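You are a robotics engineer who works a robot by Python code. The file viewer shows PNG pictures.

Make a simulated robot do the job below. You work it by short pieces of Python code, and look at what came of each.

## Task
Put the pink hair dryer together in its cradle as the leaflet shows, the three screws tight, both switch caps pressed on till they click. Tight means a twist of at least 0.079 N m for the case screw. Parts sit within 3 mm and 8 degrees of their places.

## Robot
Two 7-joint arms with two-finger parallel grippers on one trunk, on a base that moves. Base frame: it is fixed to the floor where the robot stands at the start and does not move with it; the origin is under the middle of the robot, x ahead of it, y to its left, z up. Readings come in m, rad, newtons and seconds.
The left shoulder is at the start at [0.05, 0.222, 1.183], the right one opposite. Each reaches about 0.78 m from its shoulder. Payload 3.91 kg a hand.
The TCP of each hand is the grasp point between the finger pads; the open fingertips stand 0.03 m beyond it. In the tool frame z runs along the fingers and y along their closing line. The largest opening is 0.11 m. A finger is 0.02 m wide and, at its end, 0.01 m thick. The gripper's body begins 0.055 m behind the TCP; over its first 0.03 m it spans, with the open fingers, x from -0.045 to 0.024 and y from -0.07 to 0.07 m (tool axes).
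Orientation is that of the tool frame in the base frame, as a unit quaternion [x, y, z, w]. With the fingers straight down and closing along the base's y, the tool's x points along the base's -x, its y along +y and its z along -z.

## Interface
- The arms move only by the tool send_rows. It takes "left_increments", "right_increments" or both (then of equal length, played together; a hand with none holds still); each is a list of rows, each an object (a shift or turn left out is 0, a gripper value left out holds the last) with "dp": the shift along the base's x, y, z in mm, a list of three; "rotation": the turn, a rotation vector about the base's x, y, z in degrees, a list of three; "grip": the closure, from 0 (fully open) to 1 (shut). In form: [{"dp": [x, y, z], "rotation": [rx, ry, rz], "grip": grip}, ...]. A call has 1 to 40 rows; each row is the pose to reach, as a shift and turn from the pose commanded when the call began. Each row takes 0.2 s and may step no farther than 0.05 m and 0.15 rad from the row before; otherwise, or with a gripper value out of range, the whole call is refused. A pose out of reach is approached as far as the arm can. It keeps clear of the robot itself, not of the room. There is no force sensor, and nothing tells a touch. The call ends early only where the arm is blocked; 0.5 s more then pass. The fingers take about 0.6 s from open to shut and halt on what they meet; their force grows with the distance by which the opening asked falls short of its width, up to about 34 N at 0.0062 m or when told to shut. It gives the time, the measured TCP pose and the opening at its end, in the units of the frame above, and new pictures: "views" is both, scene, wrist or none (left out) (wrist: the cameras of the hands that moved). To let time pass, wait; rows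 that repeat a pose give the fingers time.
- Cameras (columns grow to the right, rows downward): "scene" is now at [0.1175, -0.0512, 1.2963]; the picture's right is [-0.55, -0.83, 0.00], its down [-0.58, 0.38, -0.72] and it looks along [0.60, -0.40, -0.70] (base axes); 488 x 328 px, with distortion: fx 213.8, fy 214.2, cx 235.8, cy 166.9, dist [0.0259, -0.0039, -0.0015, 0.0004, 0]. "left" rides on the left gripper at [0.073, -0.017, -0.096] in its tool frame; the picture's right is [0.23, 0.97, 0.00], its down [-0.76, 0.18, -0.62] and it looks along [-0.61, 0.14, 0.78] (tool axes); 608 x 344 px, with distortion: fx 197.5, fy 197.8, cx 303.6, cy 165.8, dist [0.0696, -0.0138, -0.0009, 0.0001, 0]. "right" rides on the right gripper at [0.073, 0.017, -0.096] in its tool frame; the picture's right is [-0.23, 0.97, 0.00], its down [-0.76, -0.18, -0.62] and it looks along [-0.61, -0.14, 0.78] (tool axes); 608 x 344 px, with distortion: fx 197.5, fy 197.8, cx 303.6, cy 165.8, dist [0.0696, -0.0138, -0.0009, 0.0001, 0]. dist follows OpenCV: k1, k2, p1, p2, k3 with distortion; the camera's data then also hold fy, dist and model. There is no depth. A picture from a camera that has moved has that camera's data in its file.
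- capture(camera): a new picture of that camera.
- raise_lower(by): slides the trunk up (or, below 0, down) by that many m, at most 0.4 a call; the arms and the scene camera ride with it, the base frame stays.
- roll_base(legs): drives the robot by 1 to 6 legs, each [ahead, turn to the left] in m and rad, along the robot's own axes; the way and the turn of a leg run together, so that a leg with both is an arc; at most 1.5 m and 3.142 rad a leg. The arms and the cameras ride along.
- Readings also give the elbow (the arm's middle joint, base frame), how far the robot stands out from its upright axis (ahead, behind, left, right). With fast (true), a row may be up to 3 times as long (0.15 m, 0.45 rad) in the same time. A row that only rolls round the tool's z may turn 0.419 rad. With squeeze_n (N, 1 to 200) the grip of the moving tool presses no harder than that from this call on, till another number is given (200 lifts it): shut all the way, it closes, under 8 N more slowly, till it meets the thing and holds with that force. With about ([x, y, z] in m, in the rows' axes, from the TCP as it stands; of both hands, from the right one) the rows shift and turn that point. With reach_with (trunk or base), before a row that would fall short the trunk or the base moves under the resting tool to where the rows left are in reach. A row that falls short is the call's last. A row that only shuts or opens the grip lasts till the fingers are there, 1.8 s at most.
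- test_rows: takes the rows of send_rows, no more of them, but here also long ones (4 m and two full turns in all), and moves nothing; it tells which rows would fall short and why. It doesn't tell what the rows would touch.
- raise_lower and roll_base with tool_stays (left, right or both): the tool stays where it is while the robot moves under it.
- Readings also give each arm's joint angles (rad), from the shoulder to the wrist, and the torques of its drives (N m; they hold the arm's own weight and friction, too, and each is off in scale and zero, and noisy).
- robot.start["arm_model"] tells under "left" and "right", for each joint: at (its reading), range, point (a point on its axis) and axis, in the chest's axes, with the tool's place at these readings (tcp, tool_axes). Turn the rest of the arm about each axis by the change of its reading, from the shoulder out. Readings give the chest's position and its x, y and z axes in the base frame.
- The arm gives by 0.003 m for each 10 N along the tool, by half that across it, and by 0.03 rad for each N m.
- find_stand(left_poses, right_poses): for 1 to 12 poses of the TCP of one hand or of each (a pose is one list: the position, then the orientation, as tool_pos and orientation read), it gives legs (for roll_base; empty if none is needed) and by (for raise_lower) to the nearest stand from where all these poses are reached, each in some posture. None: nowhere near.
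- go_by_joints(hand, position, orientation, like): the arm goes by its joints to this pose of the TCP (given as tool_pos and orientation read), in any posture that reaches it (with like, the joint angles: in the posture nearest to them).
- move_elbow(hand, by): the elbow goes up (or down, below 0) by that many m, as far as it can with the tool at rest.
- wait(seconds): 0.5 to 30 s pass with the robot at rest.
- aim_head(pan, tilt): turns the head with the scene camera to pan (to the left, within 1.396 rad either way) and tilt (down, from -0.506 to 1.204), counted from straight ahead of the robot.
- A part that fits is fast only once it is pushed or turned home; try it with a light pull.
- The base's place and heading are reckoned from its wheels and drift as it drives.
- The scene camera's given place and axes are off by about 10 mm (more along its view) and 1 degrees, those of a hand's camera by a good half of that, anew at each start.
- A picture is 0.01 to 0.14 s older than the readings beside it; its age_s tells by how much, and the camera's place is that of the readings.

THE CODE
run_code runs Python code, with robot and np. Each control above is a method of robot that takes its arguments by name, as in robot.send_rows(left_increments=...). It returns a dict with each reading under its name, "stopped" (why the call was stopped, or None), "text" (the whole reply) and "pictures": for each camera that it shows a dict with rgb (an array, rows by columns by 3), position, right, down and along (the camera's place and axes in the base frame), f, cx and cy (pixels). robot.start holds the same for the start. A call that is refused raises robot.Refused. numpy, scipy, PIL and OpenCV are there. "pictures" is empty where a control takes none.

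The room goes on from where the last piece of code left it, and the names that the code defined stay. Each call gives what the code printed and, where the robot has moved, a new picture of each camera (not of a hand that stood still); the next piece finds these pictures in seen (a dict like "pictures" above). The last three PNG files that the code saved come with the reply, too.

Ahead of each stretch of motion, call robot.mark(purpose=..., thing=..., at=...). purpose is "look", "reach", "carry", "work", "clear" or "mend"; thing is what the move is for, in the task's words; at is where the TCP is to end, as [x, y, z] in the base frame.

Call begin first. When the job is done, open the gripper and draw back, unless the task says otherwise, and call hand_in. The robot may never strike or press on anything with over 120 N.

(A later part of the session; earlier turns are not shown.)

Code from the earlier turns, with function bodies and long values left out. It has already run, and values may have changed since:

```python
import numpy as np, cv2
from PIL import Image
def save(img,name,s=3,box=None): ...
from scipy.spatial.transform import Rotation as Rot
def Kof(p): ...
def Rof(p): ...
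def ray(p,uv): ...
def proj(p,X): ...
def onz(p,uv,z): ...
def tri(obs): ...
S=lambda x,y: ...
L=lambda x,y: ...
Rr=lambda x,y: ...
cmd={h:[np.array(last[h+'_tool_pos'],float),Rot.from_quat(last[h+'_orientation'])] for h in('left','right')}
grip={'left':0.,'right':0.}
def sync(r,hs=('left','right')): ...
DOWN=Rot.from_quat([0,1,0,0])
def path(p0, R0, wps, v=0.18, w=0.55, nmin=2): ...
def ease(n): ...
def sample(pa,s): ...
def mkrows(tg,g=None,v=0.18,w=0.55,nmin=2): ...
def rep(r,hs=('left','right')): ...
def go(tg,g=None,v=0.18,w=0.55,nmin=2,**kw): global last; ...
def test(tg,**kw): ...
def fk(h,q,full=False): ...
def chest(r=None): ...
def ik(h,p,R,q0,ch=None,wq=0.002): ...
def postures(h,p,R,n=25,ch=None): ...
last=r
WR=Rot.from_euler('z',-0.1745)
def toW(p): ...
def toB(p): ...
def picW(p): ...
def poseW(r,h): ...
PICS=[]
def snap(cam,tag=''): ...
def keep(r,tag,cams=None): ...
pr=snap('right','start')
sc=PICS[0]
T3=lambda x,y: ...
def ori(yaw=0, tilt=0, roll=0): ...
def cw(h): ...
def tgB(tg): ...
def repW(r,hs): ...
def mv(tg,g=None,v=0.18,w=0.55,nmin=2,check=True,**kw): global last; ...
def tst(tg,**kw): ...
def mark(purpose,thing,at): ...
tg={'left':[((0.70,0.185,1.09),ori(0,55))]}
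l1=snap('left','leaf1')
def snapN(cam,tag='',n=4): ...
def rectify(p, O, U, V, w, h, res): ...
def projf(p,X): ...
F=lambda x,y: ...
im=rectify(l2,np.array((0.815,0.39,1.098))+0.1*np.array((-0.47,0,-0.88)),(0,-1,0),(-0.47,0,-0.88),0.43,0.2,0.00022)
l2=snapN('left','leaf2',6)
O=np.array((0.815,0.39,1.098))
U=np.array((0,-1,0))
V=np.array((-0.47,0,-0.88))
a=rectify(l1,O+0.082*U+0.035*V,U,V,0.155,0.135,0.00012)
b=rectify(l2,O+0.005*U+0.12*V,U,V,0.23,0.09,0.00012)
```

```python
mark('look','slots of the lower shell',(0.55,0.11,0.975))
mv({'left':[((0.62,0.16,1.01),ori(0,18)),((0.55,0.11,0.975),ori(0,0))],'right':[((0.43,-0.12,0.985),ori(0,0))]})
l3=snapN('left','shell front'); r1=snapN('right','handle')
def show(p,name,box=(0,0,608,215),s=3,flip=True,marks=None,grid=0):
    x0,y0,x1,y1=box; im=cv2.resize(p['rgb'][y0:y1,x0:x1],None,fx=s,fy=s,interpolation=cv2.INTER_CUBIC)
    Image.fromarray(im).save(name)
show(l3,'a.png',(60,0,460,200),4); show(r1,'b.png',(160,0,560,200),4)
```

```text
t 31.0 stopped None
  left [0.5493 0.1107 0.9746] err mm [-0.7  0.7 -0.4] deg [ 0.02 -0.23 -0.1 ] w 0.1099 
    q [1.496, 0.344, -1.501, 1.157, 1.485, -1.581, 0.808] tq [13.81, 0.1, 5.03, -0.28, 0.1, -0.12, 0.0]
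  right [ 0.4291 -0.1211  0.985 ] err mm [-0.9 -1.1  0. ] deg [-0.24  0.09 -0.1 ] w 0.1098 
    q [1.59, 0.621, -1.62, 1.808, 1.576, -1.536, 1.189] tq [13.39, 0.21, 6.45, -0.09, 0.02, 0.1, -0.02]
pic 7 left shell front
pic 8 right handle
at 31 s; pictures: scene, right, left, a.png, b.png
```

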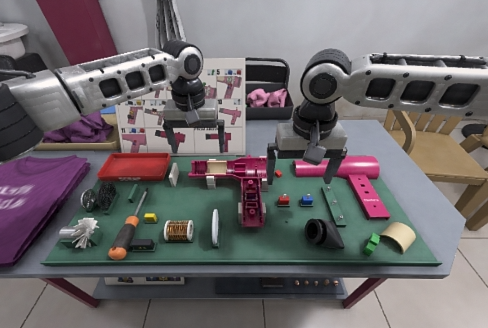

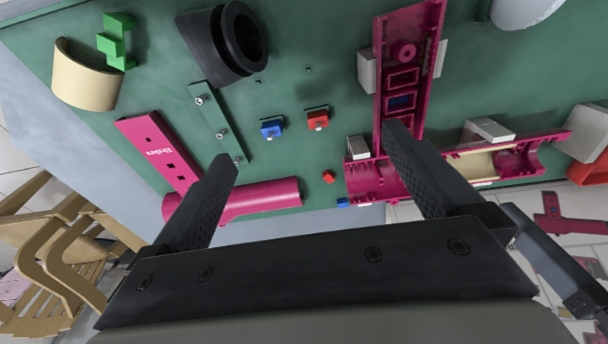

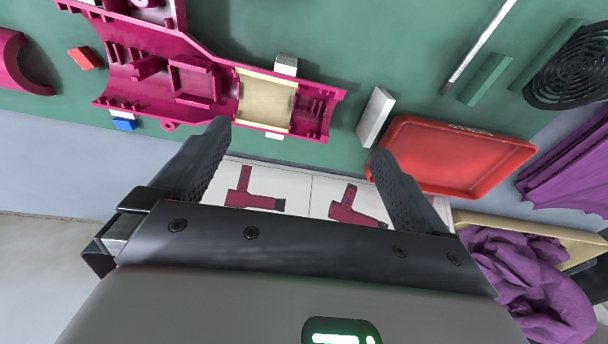

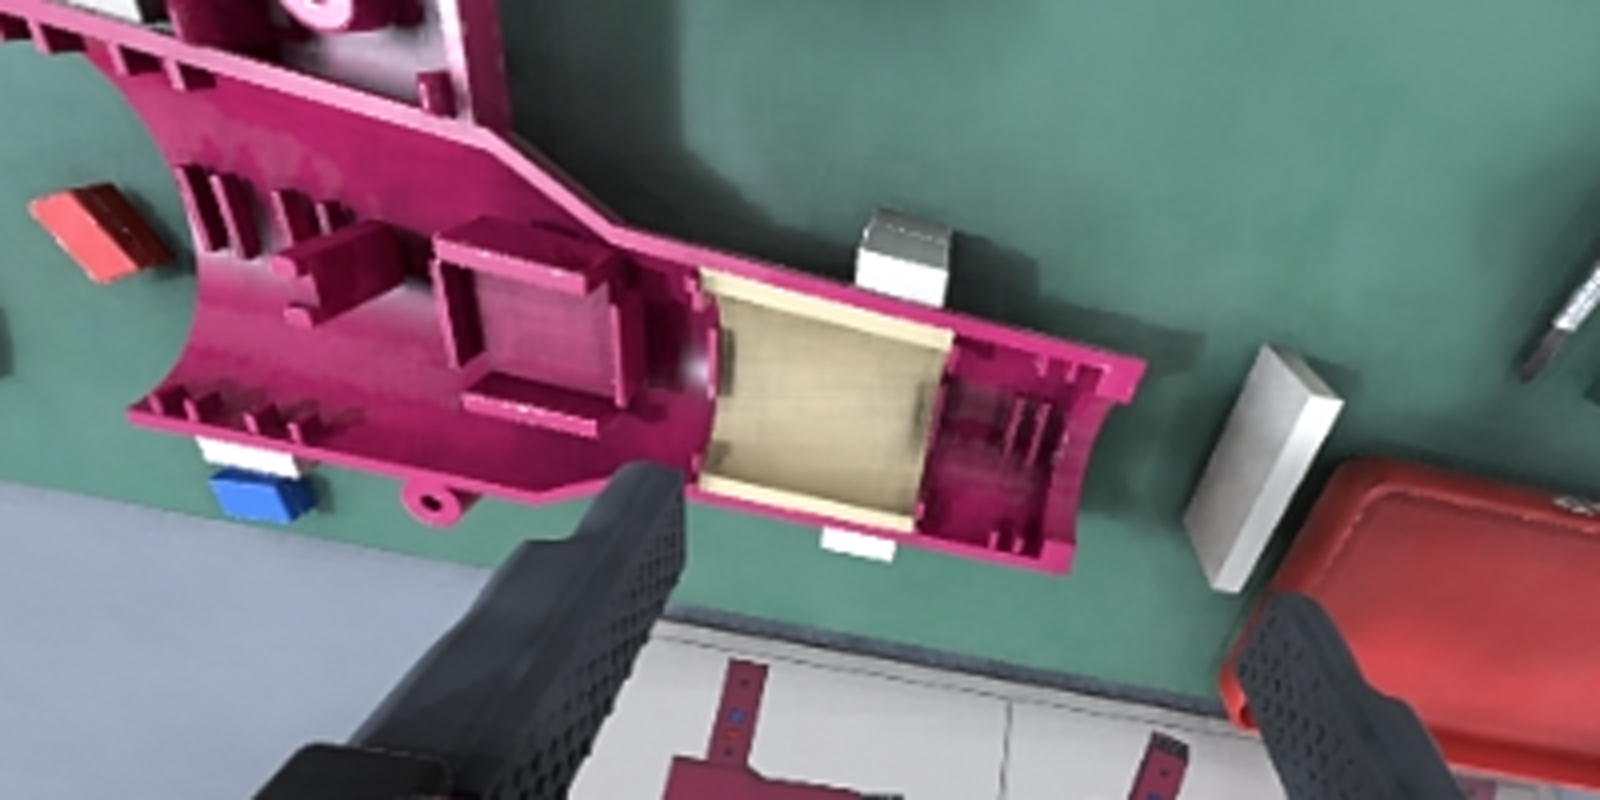

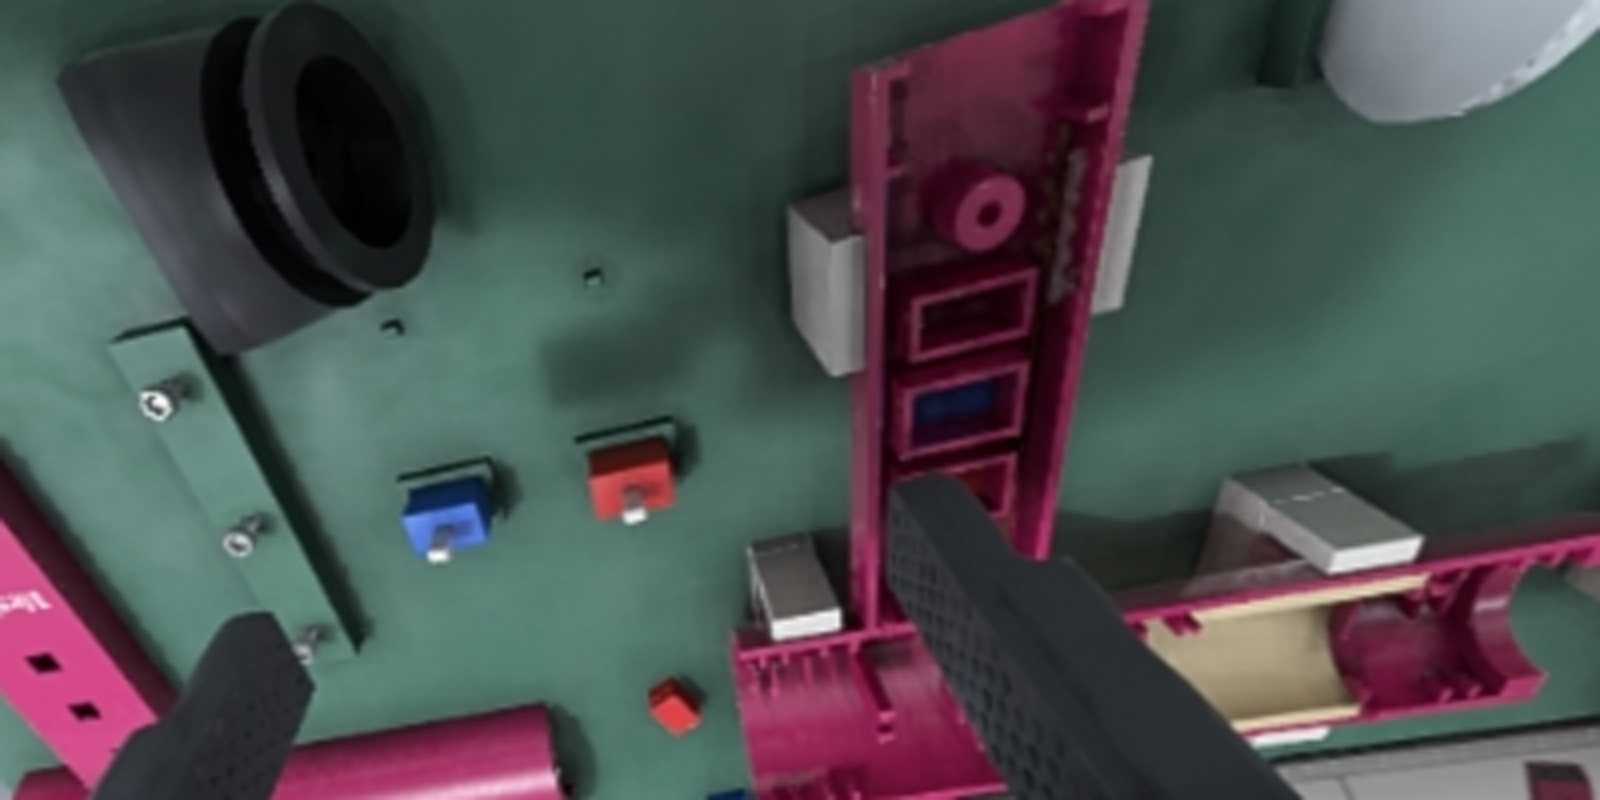

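```python
mark('look','slots of the lower shell from both ends',(0.52,-0.06,0.975))
mv({'left':[((0.52,0.15,0.975),ori(-80,0))],'right':[((0.50,-0.06,0.975),ori(80,0))]},w=0.6)
l4=snapN('left','shell from left'); r2=snapN('right','shell from right')
show(l4,'a.png',(130,0,530,200),4); show(r2,'b.png',(130,0,530,200),4)
```

```text
t 34.2 stopped None
  left [0.5196 0.1498 0.9751] err mm [-0.4 -0.2  0.1] deg [-0.32 -0.06 -0.08] w 0.1099 
    q [1.499, 0.529, -1.513, 1.388, 1.508, -1.576, -0.539] tq [12.58, -0.5, 5.31, 0.12, 0.05, -0.14, 0.06]
  right [ 0.5004 -0.0586  0.9754] err mm [0.4 1.4 0.4] deg [-0.16  0.16  0.05] w 0.1098 
    q [1.566, 0.325, -1.616, 1.367, 1.576, -1.529, -0.354] tq [15.77, -0.43, 5.82, -0.32, -0.08, 0.03, 0.06]
pic 9 left shell from left
pic 10 right shell from right
at 34 s; pictures: scene, right, left, a.png, b.png
```

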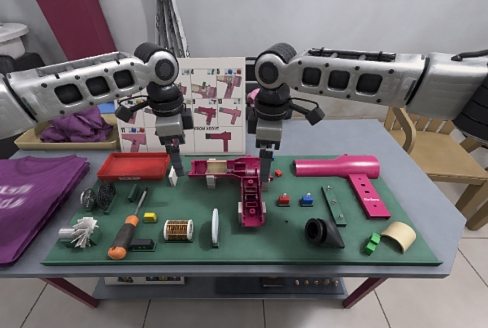

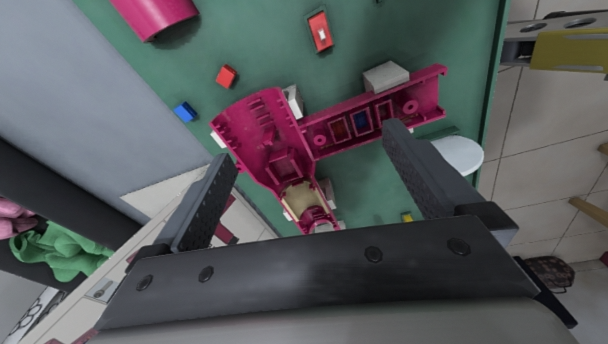

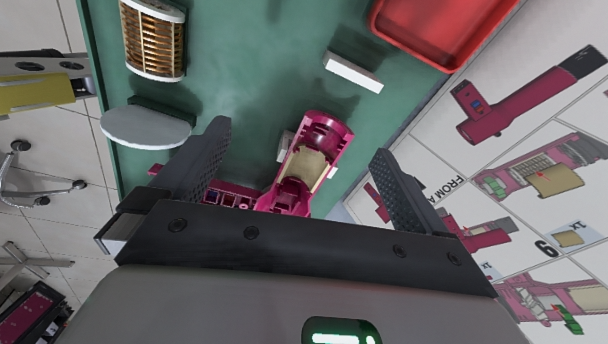

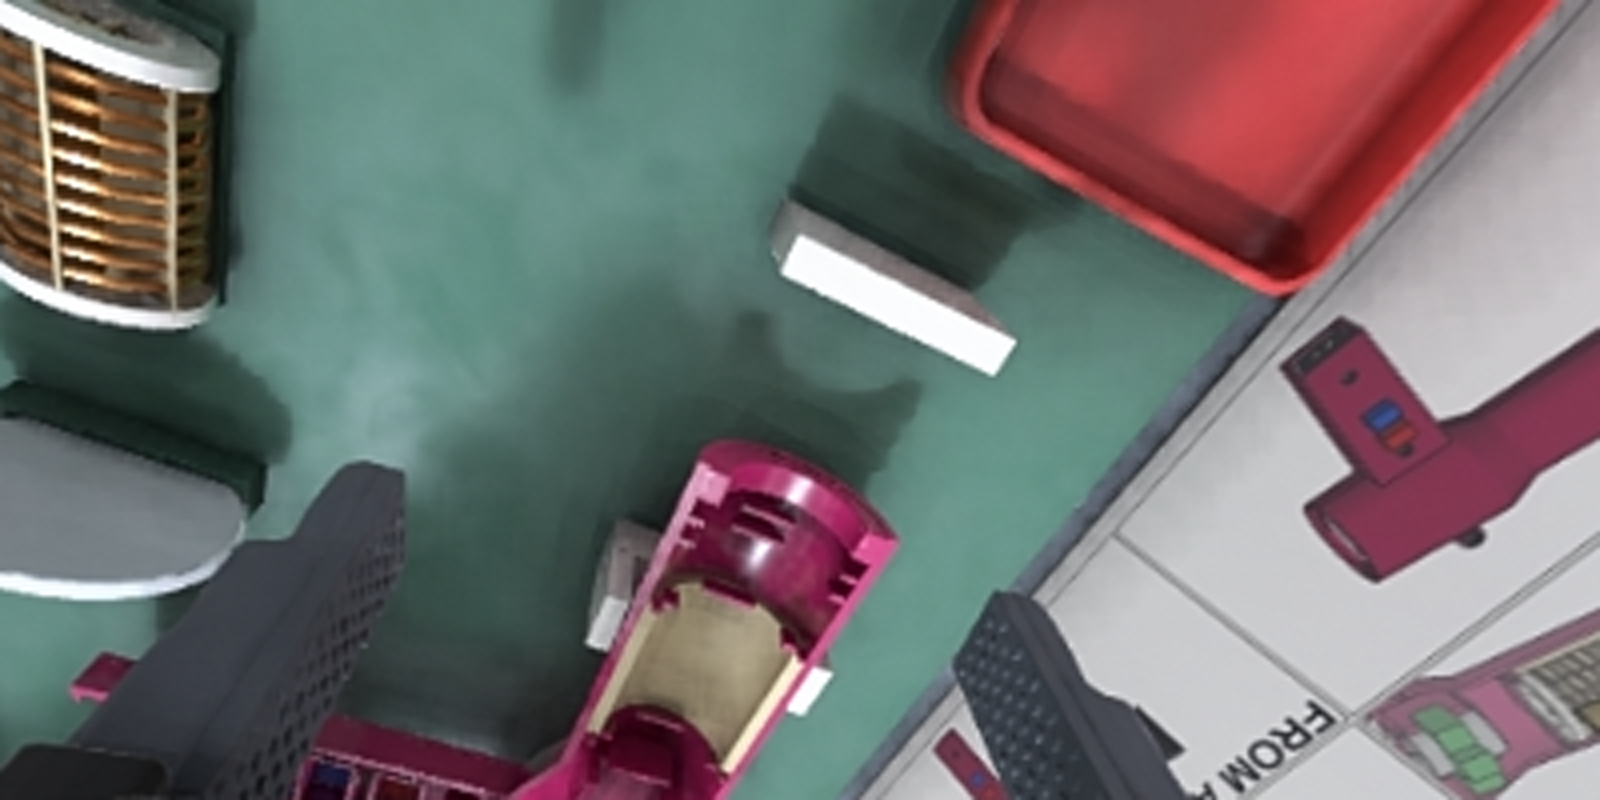

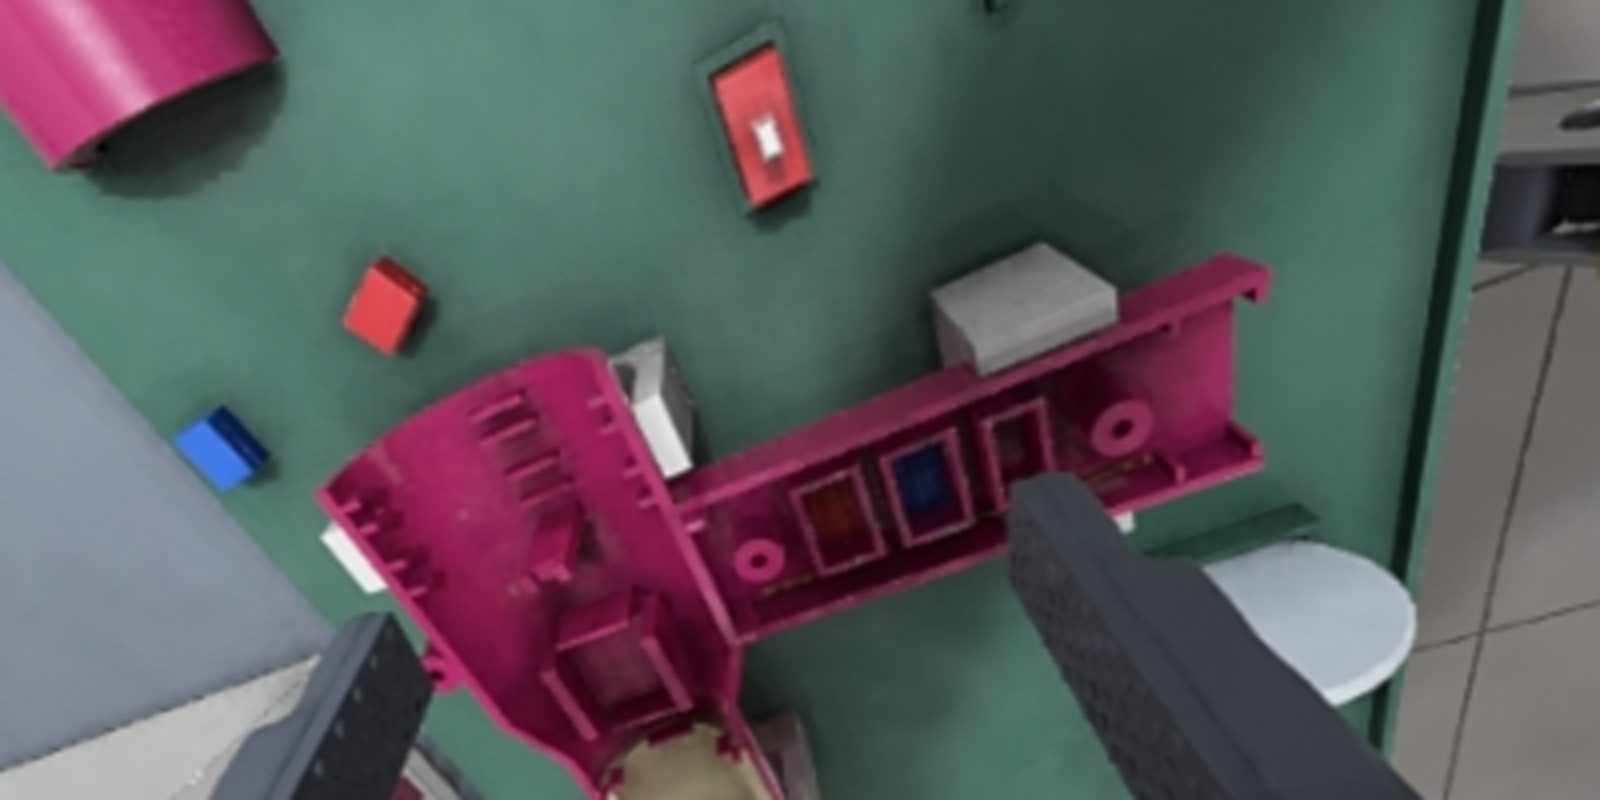

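```python
HE0={'left':(np.array([0.073,-0.017,-0.096]),Rot.from_matrix(np.array([[0.228,-0.7615,-0.6073],[0.9737,0.178,0.142],[0,-0.6235,0.782]]))),
     'right':(np.array([0.073,0.017,-0.096]),Rot.from_matrix(np.array([[-0.228,-0.7615,-0.6073],[0.9737,-0.178,-0.142],[0,-0.6235,0.782]])))}
HE=dict(HE0)
def toolprior(p):
    (a,Ra),(b,Rb)=p['tool'],p['cmd']
    if np.linalg.norm(a-b)>0.003 or (Ra*Rb.inv()).magnitude()>0.015: return a,Ra
    return (a+b)/2,Rot.from_rotvec(0.5*(Rb*Ra.inv()).as_rotvec())*Ra
def setpose(p,c,R):
    M=R.as_matrix(); p['position']=np.array(c); p['right'],p['down'],p['along']=M[:,0],M[:,1],M[:,2]
def settool(p,t,R):
    p['T']=(t,R); he=HE[p['cam']]; setpose(p,t+R.apply(he[0]),R*he[1])
for p in PICS:
    if p['cam']!='scene': settool(p,*toolprior(p))
# leaflet plane matches
def gray(a): return cv2.cvtColor(a,cv2.COLOR_RGB2GRAY).astype(np.float32)
def handmask(p):
    m=np.ones((344,608),np.uint8)
    if p['cam']=='scene': return np.ones((328,488),np.uint8)
    if p['cam']=='left': poly=[(50,344),(90,240),(115,200),(150,175),(185,130),(220,110),(236,115),(234,150),(218,200),(385,215),(364,168),(375,143),(392,145),(425,190),(470,230),(505,290),(540,344)]
    else: poly=[(70,344),(100,290),(128,250),(180,198),(215,148),(232,148),(243,175),(215,243),(420,215),(378,145),(380,115),(402,115),(440,150),(480,195),(520,220),(560,344)]
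    cv2.fillPoly(m,[np.array(poly)],0); return m
def rectm(p,O,U,V,w,h,res):
    q=dict(p); q['rgb']=handmask(p)*255; return rectify(q,O,U,V,w,h,res)>250
def subpeak(S):
    _,mx,_,(x,y)=cv2.minMaxLoc(S)
    if not(0<x<S.shape[1]-1 and 0<y<S.shape[0]-1): return None,0
    dx=(S[y,x-1]-S[y,x+1])/(2*(S[y,x-1]+S[y,x+1]-2*mx)+1e-9); dy=(S[y-1,x]-S[y+1,x])/(2*(S[y-1,x]+S[y+1,x]-2*mx)+1e-9)
    return np.array([x+dx,y+dy]),mx
def planematch(ids,O,U,V,w,h,res,half,srch,pts=None,thr=0.8,blur=1.5,mind=25):
    ims={i:cv2.GaussianBlur(gray(rectify(PICS[i],O,U,V,w,h,res)),(0,0),blur) for i in ids}
    ms={i:cv2.erode(rectm(PICS[i],O,U,V,w,h,res).astype(np.uint8),np.ones((2*half+5,2*half+5)),borderValue=0) for i in ids}
    tracks=[]; used=np.zeros_like(ms[ids[0]])
    for k,i in enumerate(ids[:3]):
        c=cv2.goodFeaturesToTrack(ims[i],200,0.08,mind,mask=ms[i]*(1-used),blockSize=11); used|=ms[i]
        if c is None: continue
        for x,y in c[:,0].astype(int):
            Tm=ims[i][y-half:y+half+1,x-half:x+half+1]; tr={i:(x,y)}
            for j in ids:
                if j==i: continue
                x0,y0=max(0,x-half-srch),max(0,y-half-srch); Sx=ims[j][y0:y+half+srch+1,x0:x+half+srch+1]
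                pk,mx=subpeak(cv2.matchTemplate(Sx,Tm,cv2.TM_CCOEFF_NORMED))
                if mx>thr:
                    xy=pk+[x0+half,y0+half]
                    if ms[j][int(xy[1]),int(xy[0])]: tr[j]=xy
            if len(tr)>1: tracks.append({j:projf(PICS[j],np.array(O)+res*(a[0]*np.array(U)+a[1]*np.array(V)))[0] for j,a in tr.items()})
    return tracks
LT=planematch([6,3,9,2,7,1,8,4],O+np.array([0,0.01,0]),U,V,0.43,0.31,0.0005,22,30)
print(len(LT),{i:sum(i in t for t in LT) for i in range(11)})
def Z(ox,oy,s): return lambda x,y:np.array((ox+(x+.5)/s-.5,oy+(y+.5)/s-.5))
a7,a8,a9,a10,a1,a2=Z(60,0,4),Z(160,0,4),Z(130,0,4),Z(130,0,4),Z(120,0,4),Z(260,0,4)
MP={'stopNL':{7:a7(1342,401),9:a9(799,234)},'stopFL':{7:a7(1238,592),9:a9(1017,342),1:a1(826,723)},'stopFR':{7:a7(1213,587),9:a9(997,376),1:a1(812,721)},
'lug':{7:a7(433,501),1:a1(418,689),2:a2(1000,541),10:a10(440,672)},
'frontN':{7:a7(1145,362),9:a9(699,459),1:a1(761,627)},'frontF':{7:a7(1069,574),9:a9(899,541),1:a1(733,716)},
'rearF':{7:a7(128,412),10:a10(316,495),2:a2(845,556)},
'boss1':{8:a8(989,212),10:a10(1123,427),1:a1(408,303),0:T3(757,636)},'boss2':{10:a10(759,560),2:a2(1133,282),0:T3(752,545)},
'redstem':{8:a8(634,517),10:a10(767,137),2:a2(863,238),1:a1(197,390)},'bluestem':{8:a8(438,556),2:a2(673,287),1:a1(25,351)},
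'postF_NL':{7:a7(949,268),8:a8(1422,537),2:None,1:a1(665,596),9:a9(590,598)},
'postR_NL':{8:a8(840,611),10:a10(692,467),2:a2(1009,324)},'postR_NR':{8:a8(769,618),10:a10(664,392),2:a2(940,338)},
'junc':{7:a7(487,126),10:a10(737,642)},
'scr1':{8:a8(156,404),2:a2(477,160),0:T3(1021,652)},'scr2':{8:a8(238,543),2:a2(474,295),0:T3(1003,606)},
}
for k,t in MP.items():
    t={i:v for i,v in t.items() if v is not None}; MP[k]=t
    X,e=tri([(PICS[i],tuple(v)) for i,v in t.items()]); print(k,X,dict(zip(t,[a.tolist() for a in e])))
```

```text
68 {0: 0, 1: 2, 2: 4, 3: 41, 4: 29, 5: 0, 6: 47, 7: 3, 8: 6, 9: 26, 10: 0}
stopNL [0.5252 0.1946 0.8811] {7: [0.5, -0.9], 9: [0.8, 0.6]}
stopFL [0.5816 0.1953 0.8775] {7: [0.0, -1.6], 9: [0.3, -1.5], 1: [-0.5, 1.0]}
stopFR [0.5816 0.1873 0.8779] {7: [-0.2, -1.5], 9: [0.0, -1.6], 1: [-0.5, 1.0]}
lug [ 0.6052 -0.0216  0.8801] {7: [-0.6, 0.6], 1: [0.6, 1.2], 2: [2.6, -2.5], 10: [-2.8, -2.6]}
frontN [0.5241 0.1434 0.8821] {7: [-0.9, -4.0], 9: [0.6, -1.9], 1: [-0.4, 1.7]}
frontF [0.5816 0.1431 0.8854] {7: [-0.7, -2.2], 9: [0.3, -0.8], 1: [-0.0, 1.2]}
rearF [ 0.5988 -0.0824  0.8811] {7: [1.2, 2.8], 10: [-2.3, -2.6], 2: [1.9, -1.7]}
boss1 [ 0.4089 -0.0273  0.8951] {8: [3.0, 2.6], 10: [1.5, -3.7], 1: [-6.5, 3.0], 0: [-3.7, 3.3]}
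boss2 [ 0.4964 -0.0358  0.9047] {10: [-2.5, -4.5], 2: [6.7, 1.9], 0: [0.0, 1.7]}
redstem [ 0.4661 -0.1087  0.8739] {8: [3.0, -1.9], 10: [-3.0, -4.8], 2: [1.2, -0.9], 1: [-0.8, 0.7]}
bluestem [ 0.4672 -0.1706  0.8722] {8: [1.7, -1.0], 2: [-0.7, -0.2], 1: [-1.5, 0.5]}
postF_NL [0.5153 0.0933 0.8837] {7: [-3.7, -4.7], 8: [3.5, -3.3], 1: [-0.2, 1.5], 9: [3.2, -0.3]}
postR_NL [ 0.5066 -0.0556  0.8843] {8: [2.0, -0.7], 10: [-3.5, -4.3], 2: [3.4, -0.9]}
postR_NR [ 0.5061 -0.0753  0.8823] {8: [2.5, -0.6], 10: [-4.6, -5.4], 2: [3.4, -1.5]}
junc [0.5154 0.0065 0.8829] {7: [-0.0, -0.6], 10: [-0.3, 0.1]}
scr1 [ 0.412  -0.237   0.8711] {8: [-4.2, 4.5], 2: [2.2, 1.8], 0: [-0.8, 3.1]}
scr2 [ 0.4558 -0.2375  0.8707] {8: [-3.8, 4.3], 2: [1.7, 1.7], 0: [-1.1, 3.1]}
at 34 s; pictures: none, as the robot has not moved
```

```python
from scipy.sparse import lil_matrix
SC0=None
def projc(p,c,R,X):
    cc=(X-c)@R; x=cc[:,0]/cc[:,2];y=cc[:,1]/cc[:,2]; k1,k2,p1,p2,k3=p['dist']; r2=x*x+y*y; f=1+k1*r2+k2*r2*r2
    return np.stack([p['f']*(x*f+2*p1*x*y+p2*(r2+2*x*x))+p['cx'],p['fy']*(y*f+p1*(r2+2*y*y)+2*p2*x*y)+p['cy']],1)
SC0=(PICS[0]['position'].copy(),Rot.from_matrix(Rof(PICS[0])))
def BA(tracks,sig,st=0.0006,sr=0.0025,verbose=True,extra=None):
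    ids=sorted({i for t in tracks for i in t}); hid=[i for i in ids if PICS[i]['cam']!='scene']
    X0=np.array([tri([(PICS[i],tuple(v)) for i,v in t.items()])[0] for t in tracks])
    off={i:18+6*k for k,i in enumerate(hid)}; nX=18+6*len(hid)
    obs={i:([k for k,t in enumerate(tracks) if i in t],np.array([t[i] for t in tracks if i in t])) for i in ids}
    pri={i:toolprior(PICS[i]) for i in hid}; sig=np.array(sig)
    def unpack(x):
        he={h:(HE0[h][0]+x[o:o+3]*1e-3,Rot.from_rotvec(x[o+3:o+6]*1e-2)*HE0[h][1]) for h,o in(('left',0),('right',6))}
        scp=(SC0[0]+x[12:15]*1e-3,Rot.from_rotvec(x[15:18]*1e-2)*SC0[1])
        T={i:(pri[i][0]+x[off[i]:off[i]+3]*1e-3,Rot.from_rotvec(x[off[i]+3:off[i]+6]*1e-2)*pri[i][1]) for i in hid}
        return he,scp,T,X0+x[nX:].reshape(-1,3)*1e-3
    def cams(he,scp,T,i):
        if i in T: t,R=T[i]; h=he[PICS[i]['cam']]; return t+R.apply(h[0]),(R*h[1]).as_matrix()
        return scp[0],scp[1].as_matrix()
    def f(x):
        he,scp,T,X=unpack(x); out=[]
        for i in ids:
            k,uv=obs[i]; e=(projc(PICS[i],*cams(he,scp,T,i),X[k])-uv)/sig[k,None]/(1.5 if PICS[i]['cam']=='scene' else 1)
            n=np.linalg.norm(e,axis=1,keepdims=True)+1e-9; out.append((e*np.sqrt(4*np.log1p(n*n/4))/n).ravel())
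        out.append(x[:18]/np.array([6]*3+[1.1]*3+[6]*3+[1.1]*3+[12]*3+[2]*3))
        out.append(x[18:nX]/np.tile([st*1e3]*3+[sr*1e2]*3,len(hid)))
        if extra: out.append(extra(he,X))
        return np.concatenate(out)
    n=nX+X0.size; x0=np.zeros(n); m=len(f(x0)); Sp=lil_matrix((m,n)); r0=0
    for i in ids:
        for k in obs[i][0]:
            Sp[r0:r0+2,nX+3*k:nX+3*k+3]=1
            o={'left':0,'right':6,'scene':12}[PICS[i]['cam']]; Sp[r0:r0+2,o:o+6]=1
            if i in off: Sp[r0:r0+2,off[i]:off[i]+6]=1
            r0+=2
    for j in range(nX): Sp[r0+j,j]=1
    if extra: Sp[r0+nX:,:12]=1
    from scipy.optimize._numdiff import approx_derivative,group_columns
    gr=group_columns(Sp); x=x0; lam=1e-3; c0=np.sum(f(x)**2)
    for it in range(60):
        J=approx_derivative(f,x,method='2-point',abs_step=1e-4,sparsity=(Sp,gr)).toarray(); H=J.T@J; gq=J.T@f(x)
        for _ in range(8):
            d=np.linalg.solve(H+lam*np.diag(np.diag(H))+1e-9*np.eye(n),-gq); c1=np.sum(f(x+d)**2)
            if c1<c0: lam/=5; break
            lam*=8
        else: break
        x=x+d; dn=c0-c1; c0=c1
        if dn<1e-2: break
    he,scp,T,X=unpack(x); HE.update(he); sd=np.sqrt(np.diag(np.linalg.inv(H+1e-9*np.eye(n))))
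    global SCP; SCP=scp
    for p in PICS:
        if p['cam']=='scene': setpose(p,*scp)
        elif p['id'] in T: settool(p,*T[p['id']])
        else: settool(p,*p.get('T',toolprior(p)))
    if verbose:
        print('cost',c0,'n',m-n,'it',it)
        for nme,o in(('left',0),('right',6),('scene',12)): print(nme,np.round(x[o:o+3],2),np.round(x[o+3:o+6]*.573,2),'sd',np.round(sd[o:o+3],2),np.round(sd[o+3:o+6]*.573,2))
        for i in ids:
            k,uv=obs[i]; e=np.linalg.norm(projf(PICS[i],X[k])-uv,axis=1)
            print(i,PICS[i]['cam'],len(k),'med %.2f max %.2f'%(np.median(e),e.max()),(np.round(x[off[i]:off[i]+3],2),np.round(x[off[i]+3:off[i]+6]*.573,2)) if i in off else '')
    return X
X=BA(list(MP.values())+LT,[0.5]*len(MP)+[0.3]*len(LT))
for (k,t),x in zip(MP.items(),X): print(k,x,{i:np.round(projf(PICS[i],x)[0]-v,1).tolist() for i,v in t.items()})
```

```text
cost 494.9226665039395 n 167 it 53
left [ 7.42 -5.47 -4.83] [-0.75 -0.31 -0.22] sd [0.74 0.82 1.18] [0.16 0.14 0.12]
right [5.06 2.63 2.33] [-0.12  0.2   0.19] sd [1.3  1.06 1.94] [0.19 0.27 0.15]
scene [-10.6   -1.67   6.15] [1.56 1.42 0.35] sd [3.54 4.45 5.44] [0.32 0.54 0.27]
0 scene 4 med 0.30 max 0.83 
1 left 11 med 0.41 max 0.73 (array([0.07, 0.03, 0.2 ]), array([ 0.05, -0.02, -0.09]))
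2 right 13 med 0.20 max 1.05 (array([ 0.03,  0.12, -0.24]), array([0.02, 0.06, 0.01]))
3 left 41 med 0.03 max 14457.09 (array([-0.18,  0.48,  0.4 ]), array([-0.17,  0.  ,  0.07]))
4 scene 29 med 0.23 max 14395.72 
6 left 47 med 0.05 max 14510.87 (array([ 0.04, -0.41, -0.42]), array([ 0.13,  0.01, -0.11]))
7 left 12 med 0.18 max 0.53 (array([-0.01, -0.19,  0.03]), array([-0.01,  0.02,  0.11]))
8 right 14 med 0.18 max 0.63 (array([ 0.02, -0.03,  0.02]), array([-0.01, -0.06,  0.03]))
9 left 32 med 0.06 max 14752.57 (array([ 0.02,  0.14, -0.21]), array([-0.03, -0.04,  0.  ]))
10 right 8 med 0.31 max 1.75 (array([ 0.04, -0.11,  0.2 ]), array([ 0.  , -0.  , -0.05]))
stopNL [0.5228 0.1991 0.8738] {7: [-0.0, 0.1], 9: [-0.1, -0.0]}
stopFL [0.5826 0.1992 0.8743] {7: [0.0, 0.2], 9: [-0.1, -0.1], 1: [-0.2, -0.0]}
stopFR [0.5827 0.1909 0.8748] {7: [-0.1, 0.5], 9: [-0.3, -0.3], 1: [-0.2, 0.0]}
lug [ 0.6004 -0.025   0.8812] {7: [0.2, -0.1], 1: [-0.3, -0.2], 2: [0.2, -0.3], 10: [-1.7, 0.5]}
frontN [0.5223 0.1444 0.8803] {7: [0.0, -0.4], 9: [0.2, -0.0], 1: [-0.3, 0.7]}
frontF [0.5828 0.1446 0.8821] {7: [-0.0, -0.1], 9: [-0.0, -0.1], 1: [0.0, 0.2]}
rearF [ 0.5916 -0.0861  0.8832] {7: [-0.1, 0.2], 10: [0.1, -0.0], 2: [-0.1, -0.2]}
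boss1 [ 0.4034 -0.0236  0.8834] {8: [-0.2, -0.0], 10: [0.2, -0.1], 1: [0.2, 0.6], 0: [-0.8, 0.2]}
boss2 [ 0.4949 -0.0254  0.8852] {10: [0.1, 0.0], 2: [-0.0, 0.2], 0: [0.0, 0.3]}
redstem [ 0.4607 -0.1097  0.8742] {8: [0.0, 0.2], 10: [0.7, 0.6], 2: [-0.9, 0.5], 1: [-0.2, -0.3]}
bluestem [ 0.4603 -0.1688  0.874 ] {8: [0.2, 0.4], 2: [-0.0, -0.0], 1: [0.1, -0.6]}
postF_NL [0.5132 0.0939 0.8814] {7: [-0.3, -0.1], 8: [0.1, -0.3], 1: [0.2, 0.5], 9: [3.4, -0.1]}
postR_NL [ 0.5021 -0.0552  0.8806] {8: [-0.1, -0.2], 10: [-0.4, -0.1], 2: [0.3, -0.0]}
postR_NR [ 0.5016 -0.0754  0.8787] {8: [0.2, 0.0], 10: [-1.4, -0.9], 2: [0.2, -0.4]}
junc [0.5113 0.0006 0.8809] {7: [-0.0, 0.1], 10: [0.1, -0.1]}
scr1 [ 0.4051 -0.2336  0.8576] {8: [-0.0, -0.1], 2: [0.0, 0.1], 0: [0.0, -0.2]}
scr2 [ 0.4501 -0.2339  0.857 ] {8: [-0.0, -0.1], 2: [-0.0, 0.0], 0: [-0.1, -0.3]}
at 34 s; pictures: none, as the robot has not moved
```

```python
XL=X[len(MP):]; good=[max(np.linalg.norm(projf(PICS[i],x)[0]-v) for i,v in t.items())<0.8 and abs(np.dot(x-O,[-.88,0,.47]))<0.02 for t,x in zip(LT,XL)]
G=XL[good]; cen=G.mean(0); nrm=np.linalg.svd(G-cen)[2][2]; nrm*=np.sign(nrm[2]); print(len(G),cen,nrm,np.std((G-cen)@nrm))
U=np.cross([0,0,1],nrm);U/=np.linalg.norm(U); V=np.cross(U,nrm); O=O-np.dot(O-cen,nrm)*nrm; print(U,V)
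LT=planematch([6,3,9,2,7,1,8,4,10],O+np.array([0,0.01,0]),U,V,0.43,0.31,0.0005,20,6,thr=0.85,mind=22)
LT=[t for t in LT if len([i for i in t if i!=4])>=2]
print(len(LT),{i:sum(i in t for t in LT) for i in range(11)})
del MP['postF_NL'][9]; del MP['lug'][10]; del MP['postR_NR']
X=BA(list(MP.values())+LT,[0.4]*len(MP)+[0.2]*len(LT))
for (k,t),x in zip(MP.items(),X): print(k,x)
def overlay(p,box,s,segs=(),pts=(),col=(255,255,0)):
    x0,y0,x1,y1=box; im=cv2.resize(p['rgb'][y0:y1,x0:x1],None,fx=s,fy=s,interpolation=cv2.INTER_CUBIC)
    cv=lambda X:np.round(((projf(p,np.array(X,float))-[x0,y0]+.5)*s-.5)*16).clip(-1e6,1e6).astype(np.int32)
    for sg in segs:
        sg=np.array(sg,float)
        if len(sg)<10: sg=np.concatenate([np.linspace(a,b,6) for a,b in zip(sg[:-1],sg[1:])])
        cv2.polylines(im,[cv(sg)],False,col,1,cv2.LINE_AA,4)
    for q in pts: cv2.circle(im,tuple(int(a) for a in cv([q])[0]),40,(0,255,255),1,cv2.LINE_AA,4)
    return im
def fingersegs(p,w=None):
    t,R=p['T']; w=w or p['w']; out=[]
    for s in(-1,1):
        out.append(t+R.apply([[.01,s*w/2,-0.02],[.01,s*w/2,.03],[-.01,s*w/2,.03],[-.01,s*w/2,-0.02]]))
        out.append(t+R.apply([[.01,s*w/2,.03],[.01,s*(w/2+.01),.03],[-.01,s*(w/2+.01),.03],[-.01,s*w/2,.03]]))
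    return out
def brighten(im,g=0.6): return (255*(im/255.)**g).astype(np.uint8)
a=overlay(PICS[3],(150,100,450,215),6,fingersegs(PICS[3])); b=overlay(PICS[2],(150,100,450,215),6,fingersegs(PICS[2]))
Image.fromarray(brighten(np.vstack([a,b]))).save('a.png')
```

```text
54 [0.7503 0.2218 0.9677] [-0.8749 -0.0376  0.4829] 0.002484038008947101
[ 0.043  -0.9991  0.    ] [-0.4824 -0.0207 -0.8757]
52 {0: 0, 1: 1, 2: 0, 3: 32, 4: 21, 5: 0, 6: 47, 7: 3, 8: 6, 9: 28, 10: 0}
cost 757.3364586378352 n 168 it 53
left [ 7.17 -5.21 -5.63] [-0.72 -0.35 -0.18] sd [0.71 0.74 1.16] [0.15 0.13 0.12]
right [5.79 2.53 2.36] [-0.02 -0.18 -0.02] sd [1.24 1.02 1.87] [0.19 0.28 0.16]
scene [-17.66   3.66   0.94] [1.02 0.42 0.28] sd [2.64 3.77 3.93] [0.26 0.36 0.23]
0 scene 4 med 0.26 max 0.63 
1 left 10 med 0.28 max 0.81 (array([0.11, 0.12, 0.21]), array([ 0.07, -0.01, -0.07]))
2 right 8 med 0.15 max 1.08 (array([ 0.01,  0.08, -0.03]), array([0.03, 0.02, 0.07]))
3 left 32 med 0.03 max 14570.05 (array([-0.03,  0.23,  0.1 ]), array([ 0.03, -0.09, -0.  ]))
4 scene 21 med 0.06 max 14314.42 
6 left 47 med 0.03 max 14603.31 (array([-0.04, -0.43, -0.16]), array([ 0.  ,  0.07, -0.09]))
7 left 12 med 0.14 max 0.56 (array([-0.05,  0.05, -0.02]), array([-0.02,  0.06,  0.18]))
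8 right 13 med 0.13 max 0.38 (array([ 0.05,  0.01, -0.02]), array([-0.02, -0.05, -0.04]))
9 left 33 med 0.03 max 0.47 (array([-0.04,  0.06, -0.11]), array([-0.06, -0.04,  0.  ]))
10 right 6 med 0.13 max 0.59 (array([ 0.04, -0.12,  0.03]), array([-0.01, -0.01, -0.03]))
stopNL [0.5227 0.1988 0.8758]
stopFL [0.5821 0.1988 0.8764]
stopFR [0.5823 0.1906 0.8768]
lug [ 0.6008 -0.0246  0.8826]
frontN [0.5222 0.1444 0.8824]
frontF [0.5824 0.1445 0.8842]
rearF [ 0.5916 -0.0854  0.8844]
boss1 [ 0.4037 -0.0238  0.8839]
boss2 [ 0.4951 -0.0249  0.8854]
redstem [ 0.4614 -0.1097  0.8747]
bluestem [ 0.461  -0.1689  0.8747]
postF_NL [0.5138 0.0943 0.8816]
postR_NL [ 0.5023 -0.0552  0.8817]
junc [0.5115 0.001  0.8819]
scr1 [ 0.4064 -0.234   0.8578]
scr2 [ 0.4513 -0.2342  0.8577]
at 34 s; pictures: a.png
```

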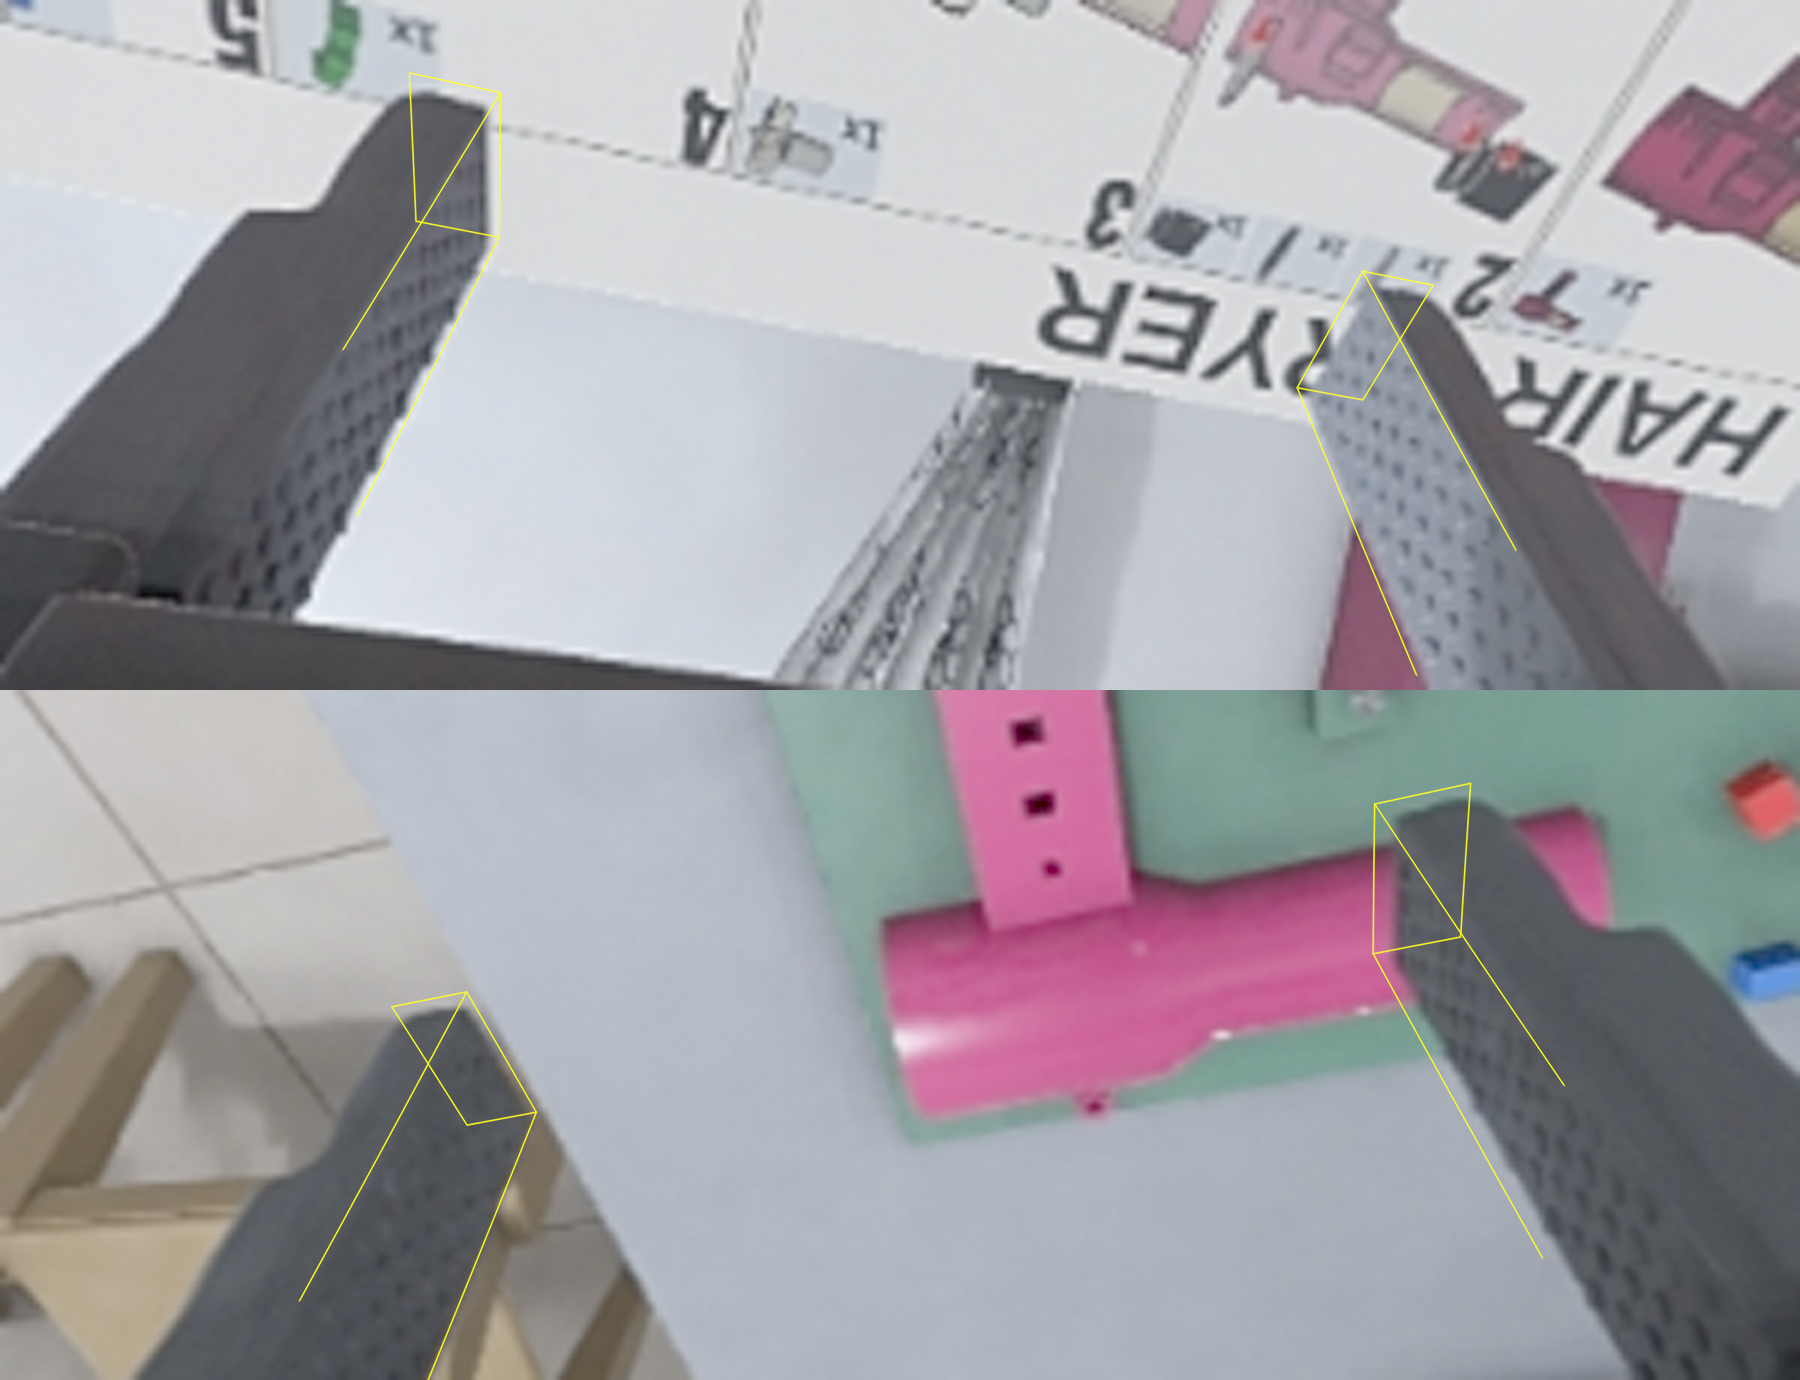

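```python
XL=X[len(MP):]
for t,x in zip(LT,XL):
    e=max(np.linalg.norm(projf(PICS[i],x)[0]-v) for i,v in t.items())
    if e>0.5: print(x,{i:np.round(v,1).tolist() for i,v in t.items()})
good=[max(np.linalg.norm(projf(PICS[i],x)[0]-v) for i,v in t.items())<0.8 for t,x in zip(LT,XL)]
G=XL[good]; cen=G.mean(0); nrm=np.linalg.svd(G-cen)[2][2]; nrm*=np.sign(nrm[2]); print(len(G),cen,nrm,np.round((G-cen)@nrm*1000,1))
```

```text
[0.8906 0.5192 0.1229] {6: [333.4, 162.0], 3: [367.2, 43.5]}
[0.1172 0.0048 1.2985] {6: [457.1, 193.4], 3: [508.2, 92.7], 4: [118.7, 101.3]}
[-31.8675 -18.5572  19.5684] {6: [455.2, 154.8], 3: [527.8, 35.3], 4: [128.0, 115.6]}
[-122.405   -52.831    38.7361] {6: [352.8, 167.1], 3: [390.0, 52.0]}
[-26.3507 -25.3249  10.7575] {6: [437.1, 173.4], 3: [493.7, 63.9], 4: [130.5, 107.6]}
[-26.8511  19.2788  10.0107] {6: [118.4, 170.1], 3: [118.8, 37.6]}
[ 8.0563  0.2896 84.6019] {6: [443.8, 162.9], 3: [508.0, 48.0], 4: [130.3, 111.8]}
[-27.2774  21.4995  10.0698] {6: [100.4, 168.1], 3: [98.5, 32.9]}
[-60.3237  46.2175  13.2541] {6: [92.0, 191.9], 3: [98.4, 64.9]}
43 [0.7439 0.1822 0.9563] [-0.8665  0.0021  0.4991] [-0.1  1.1  0.2  0.1  0.3 -0.4 -0.6 -0.2  0.6  0.2 -0.2  0.3 -0.1 -0.2 -0.5  0.1 -0.1 -0.1  0.3 -0.   0.1  0.1 -0.5  0.1  0.1  0.  -0.  -0.2  0.2
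 -0.3  0.2  0.2  0.1 -0.3 -0.  -0.6 -0.3  0.2  0.2  0.   0.1  0.3 -0.4]
at 34 s; pictures: none, as the robot has not moved
```

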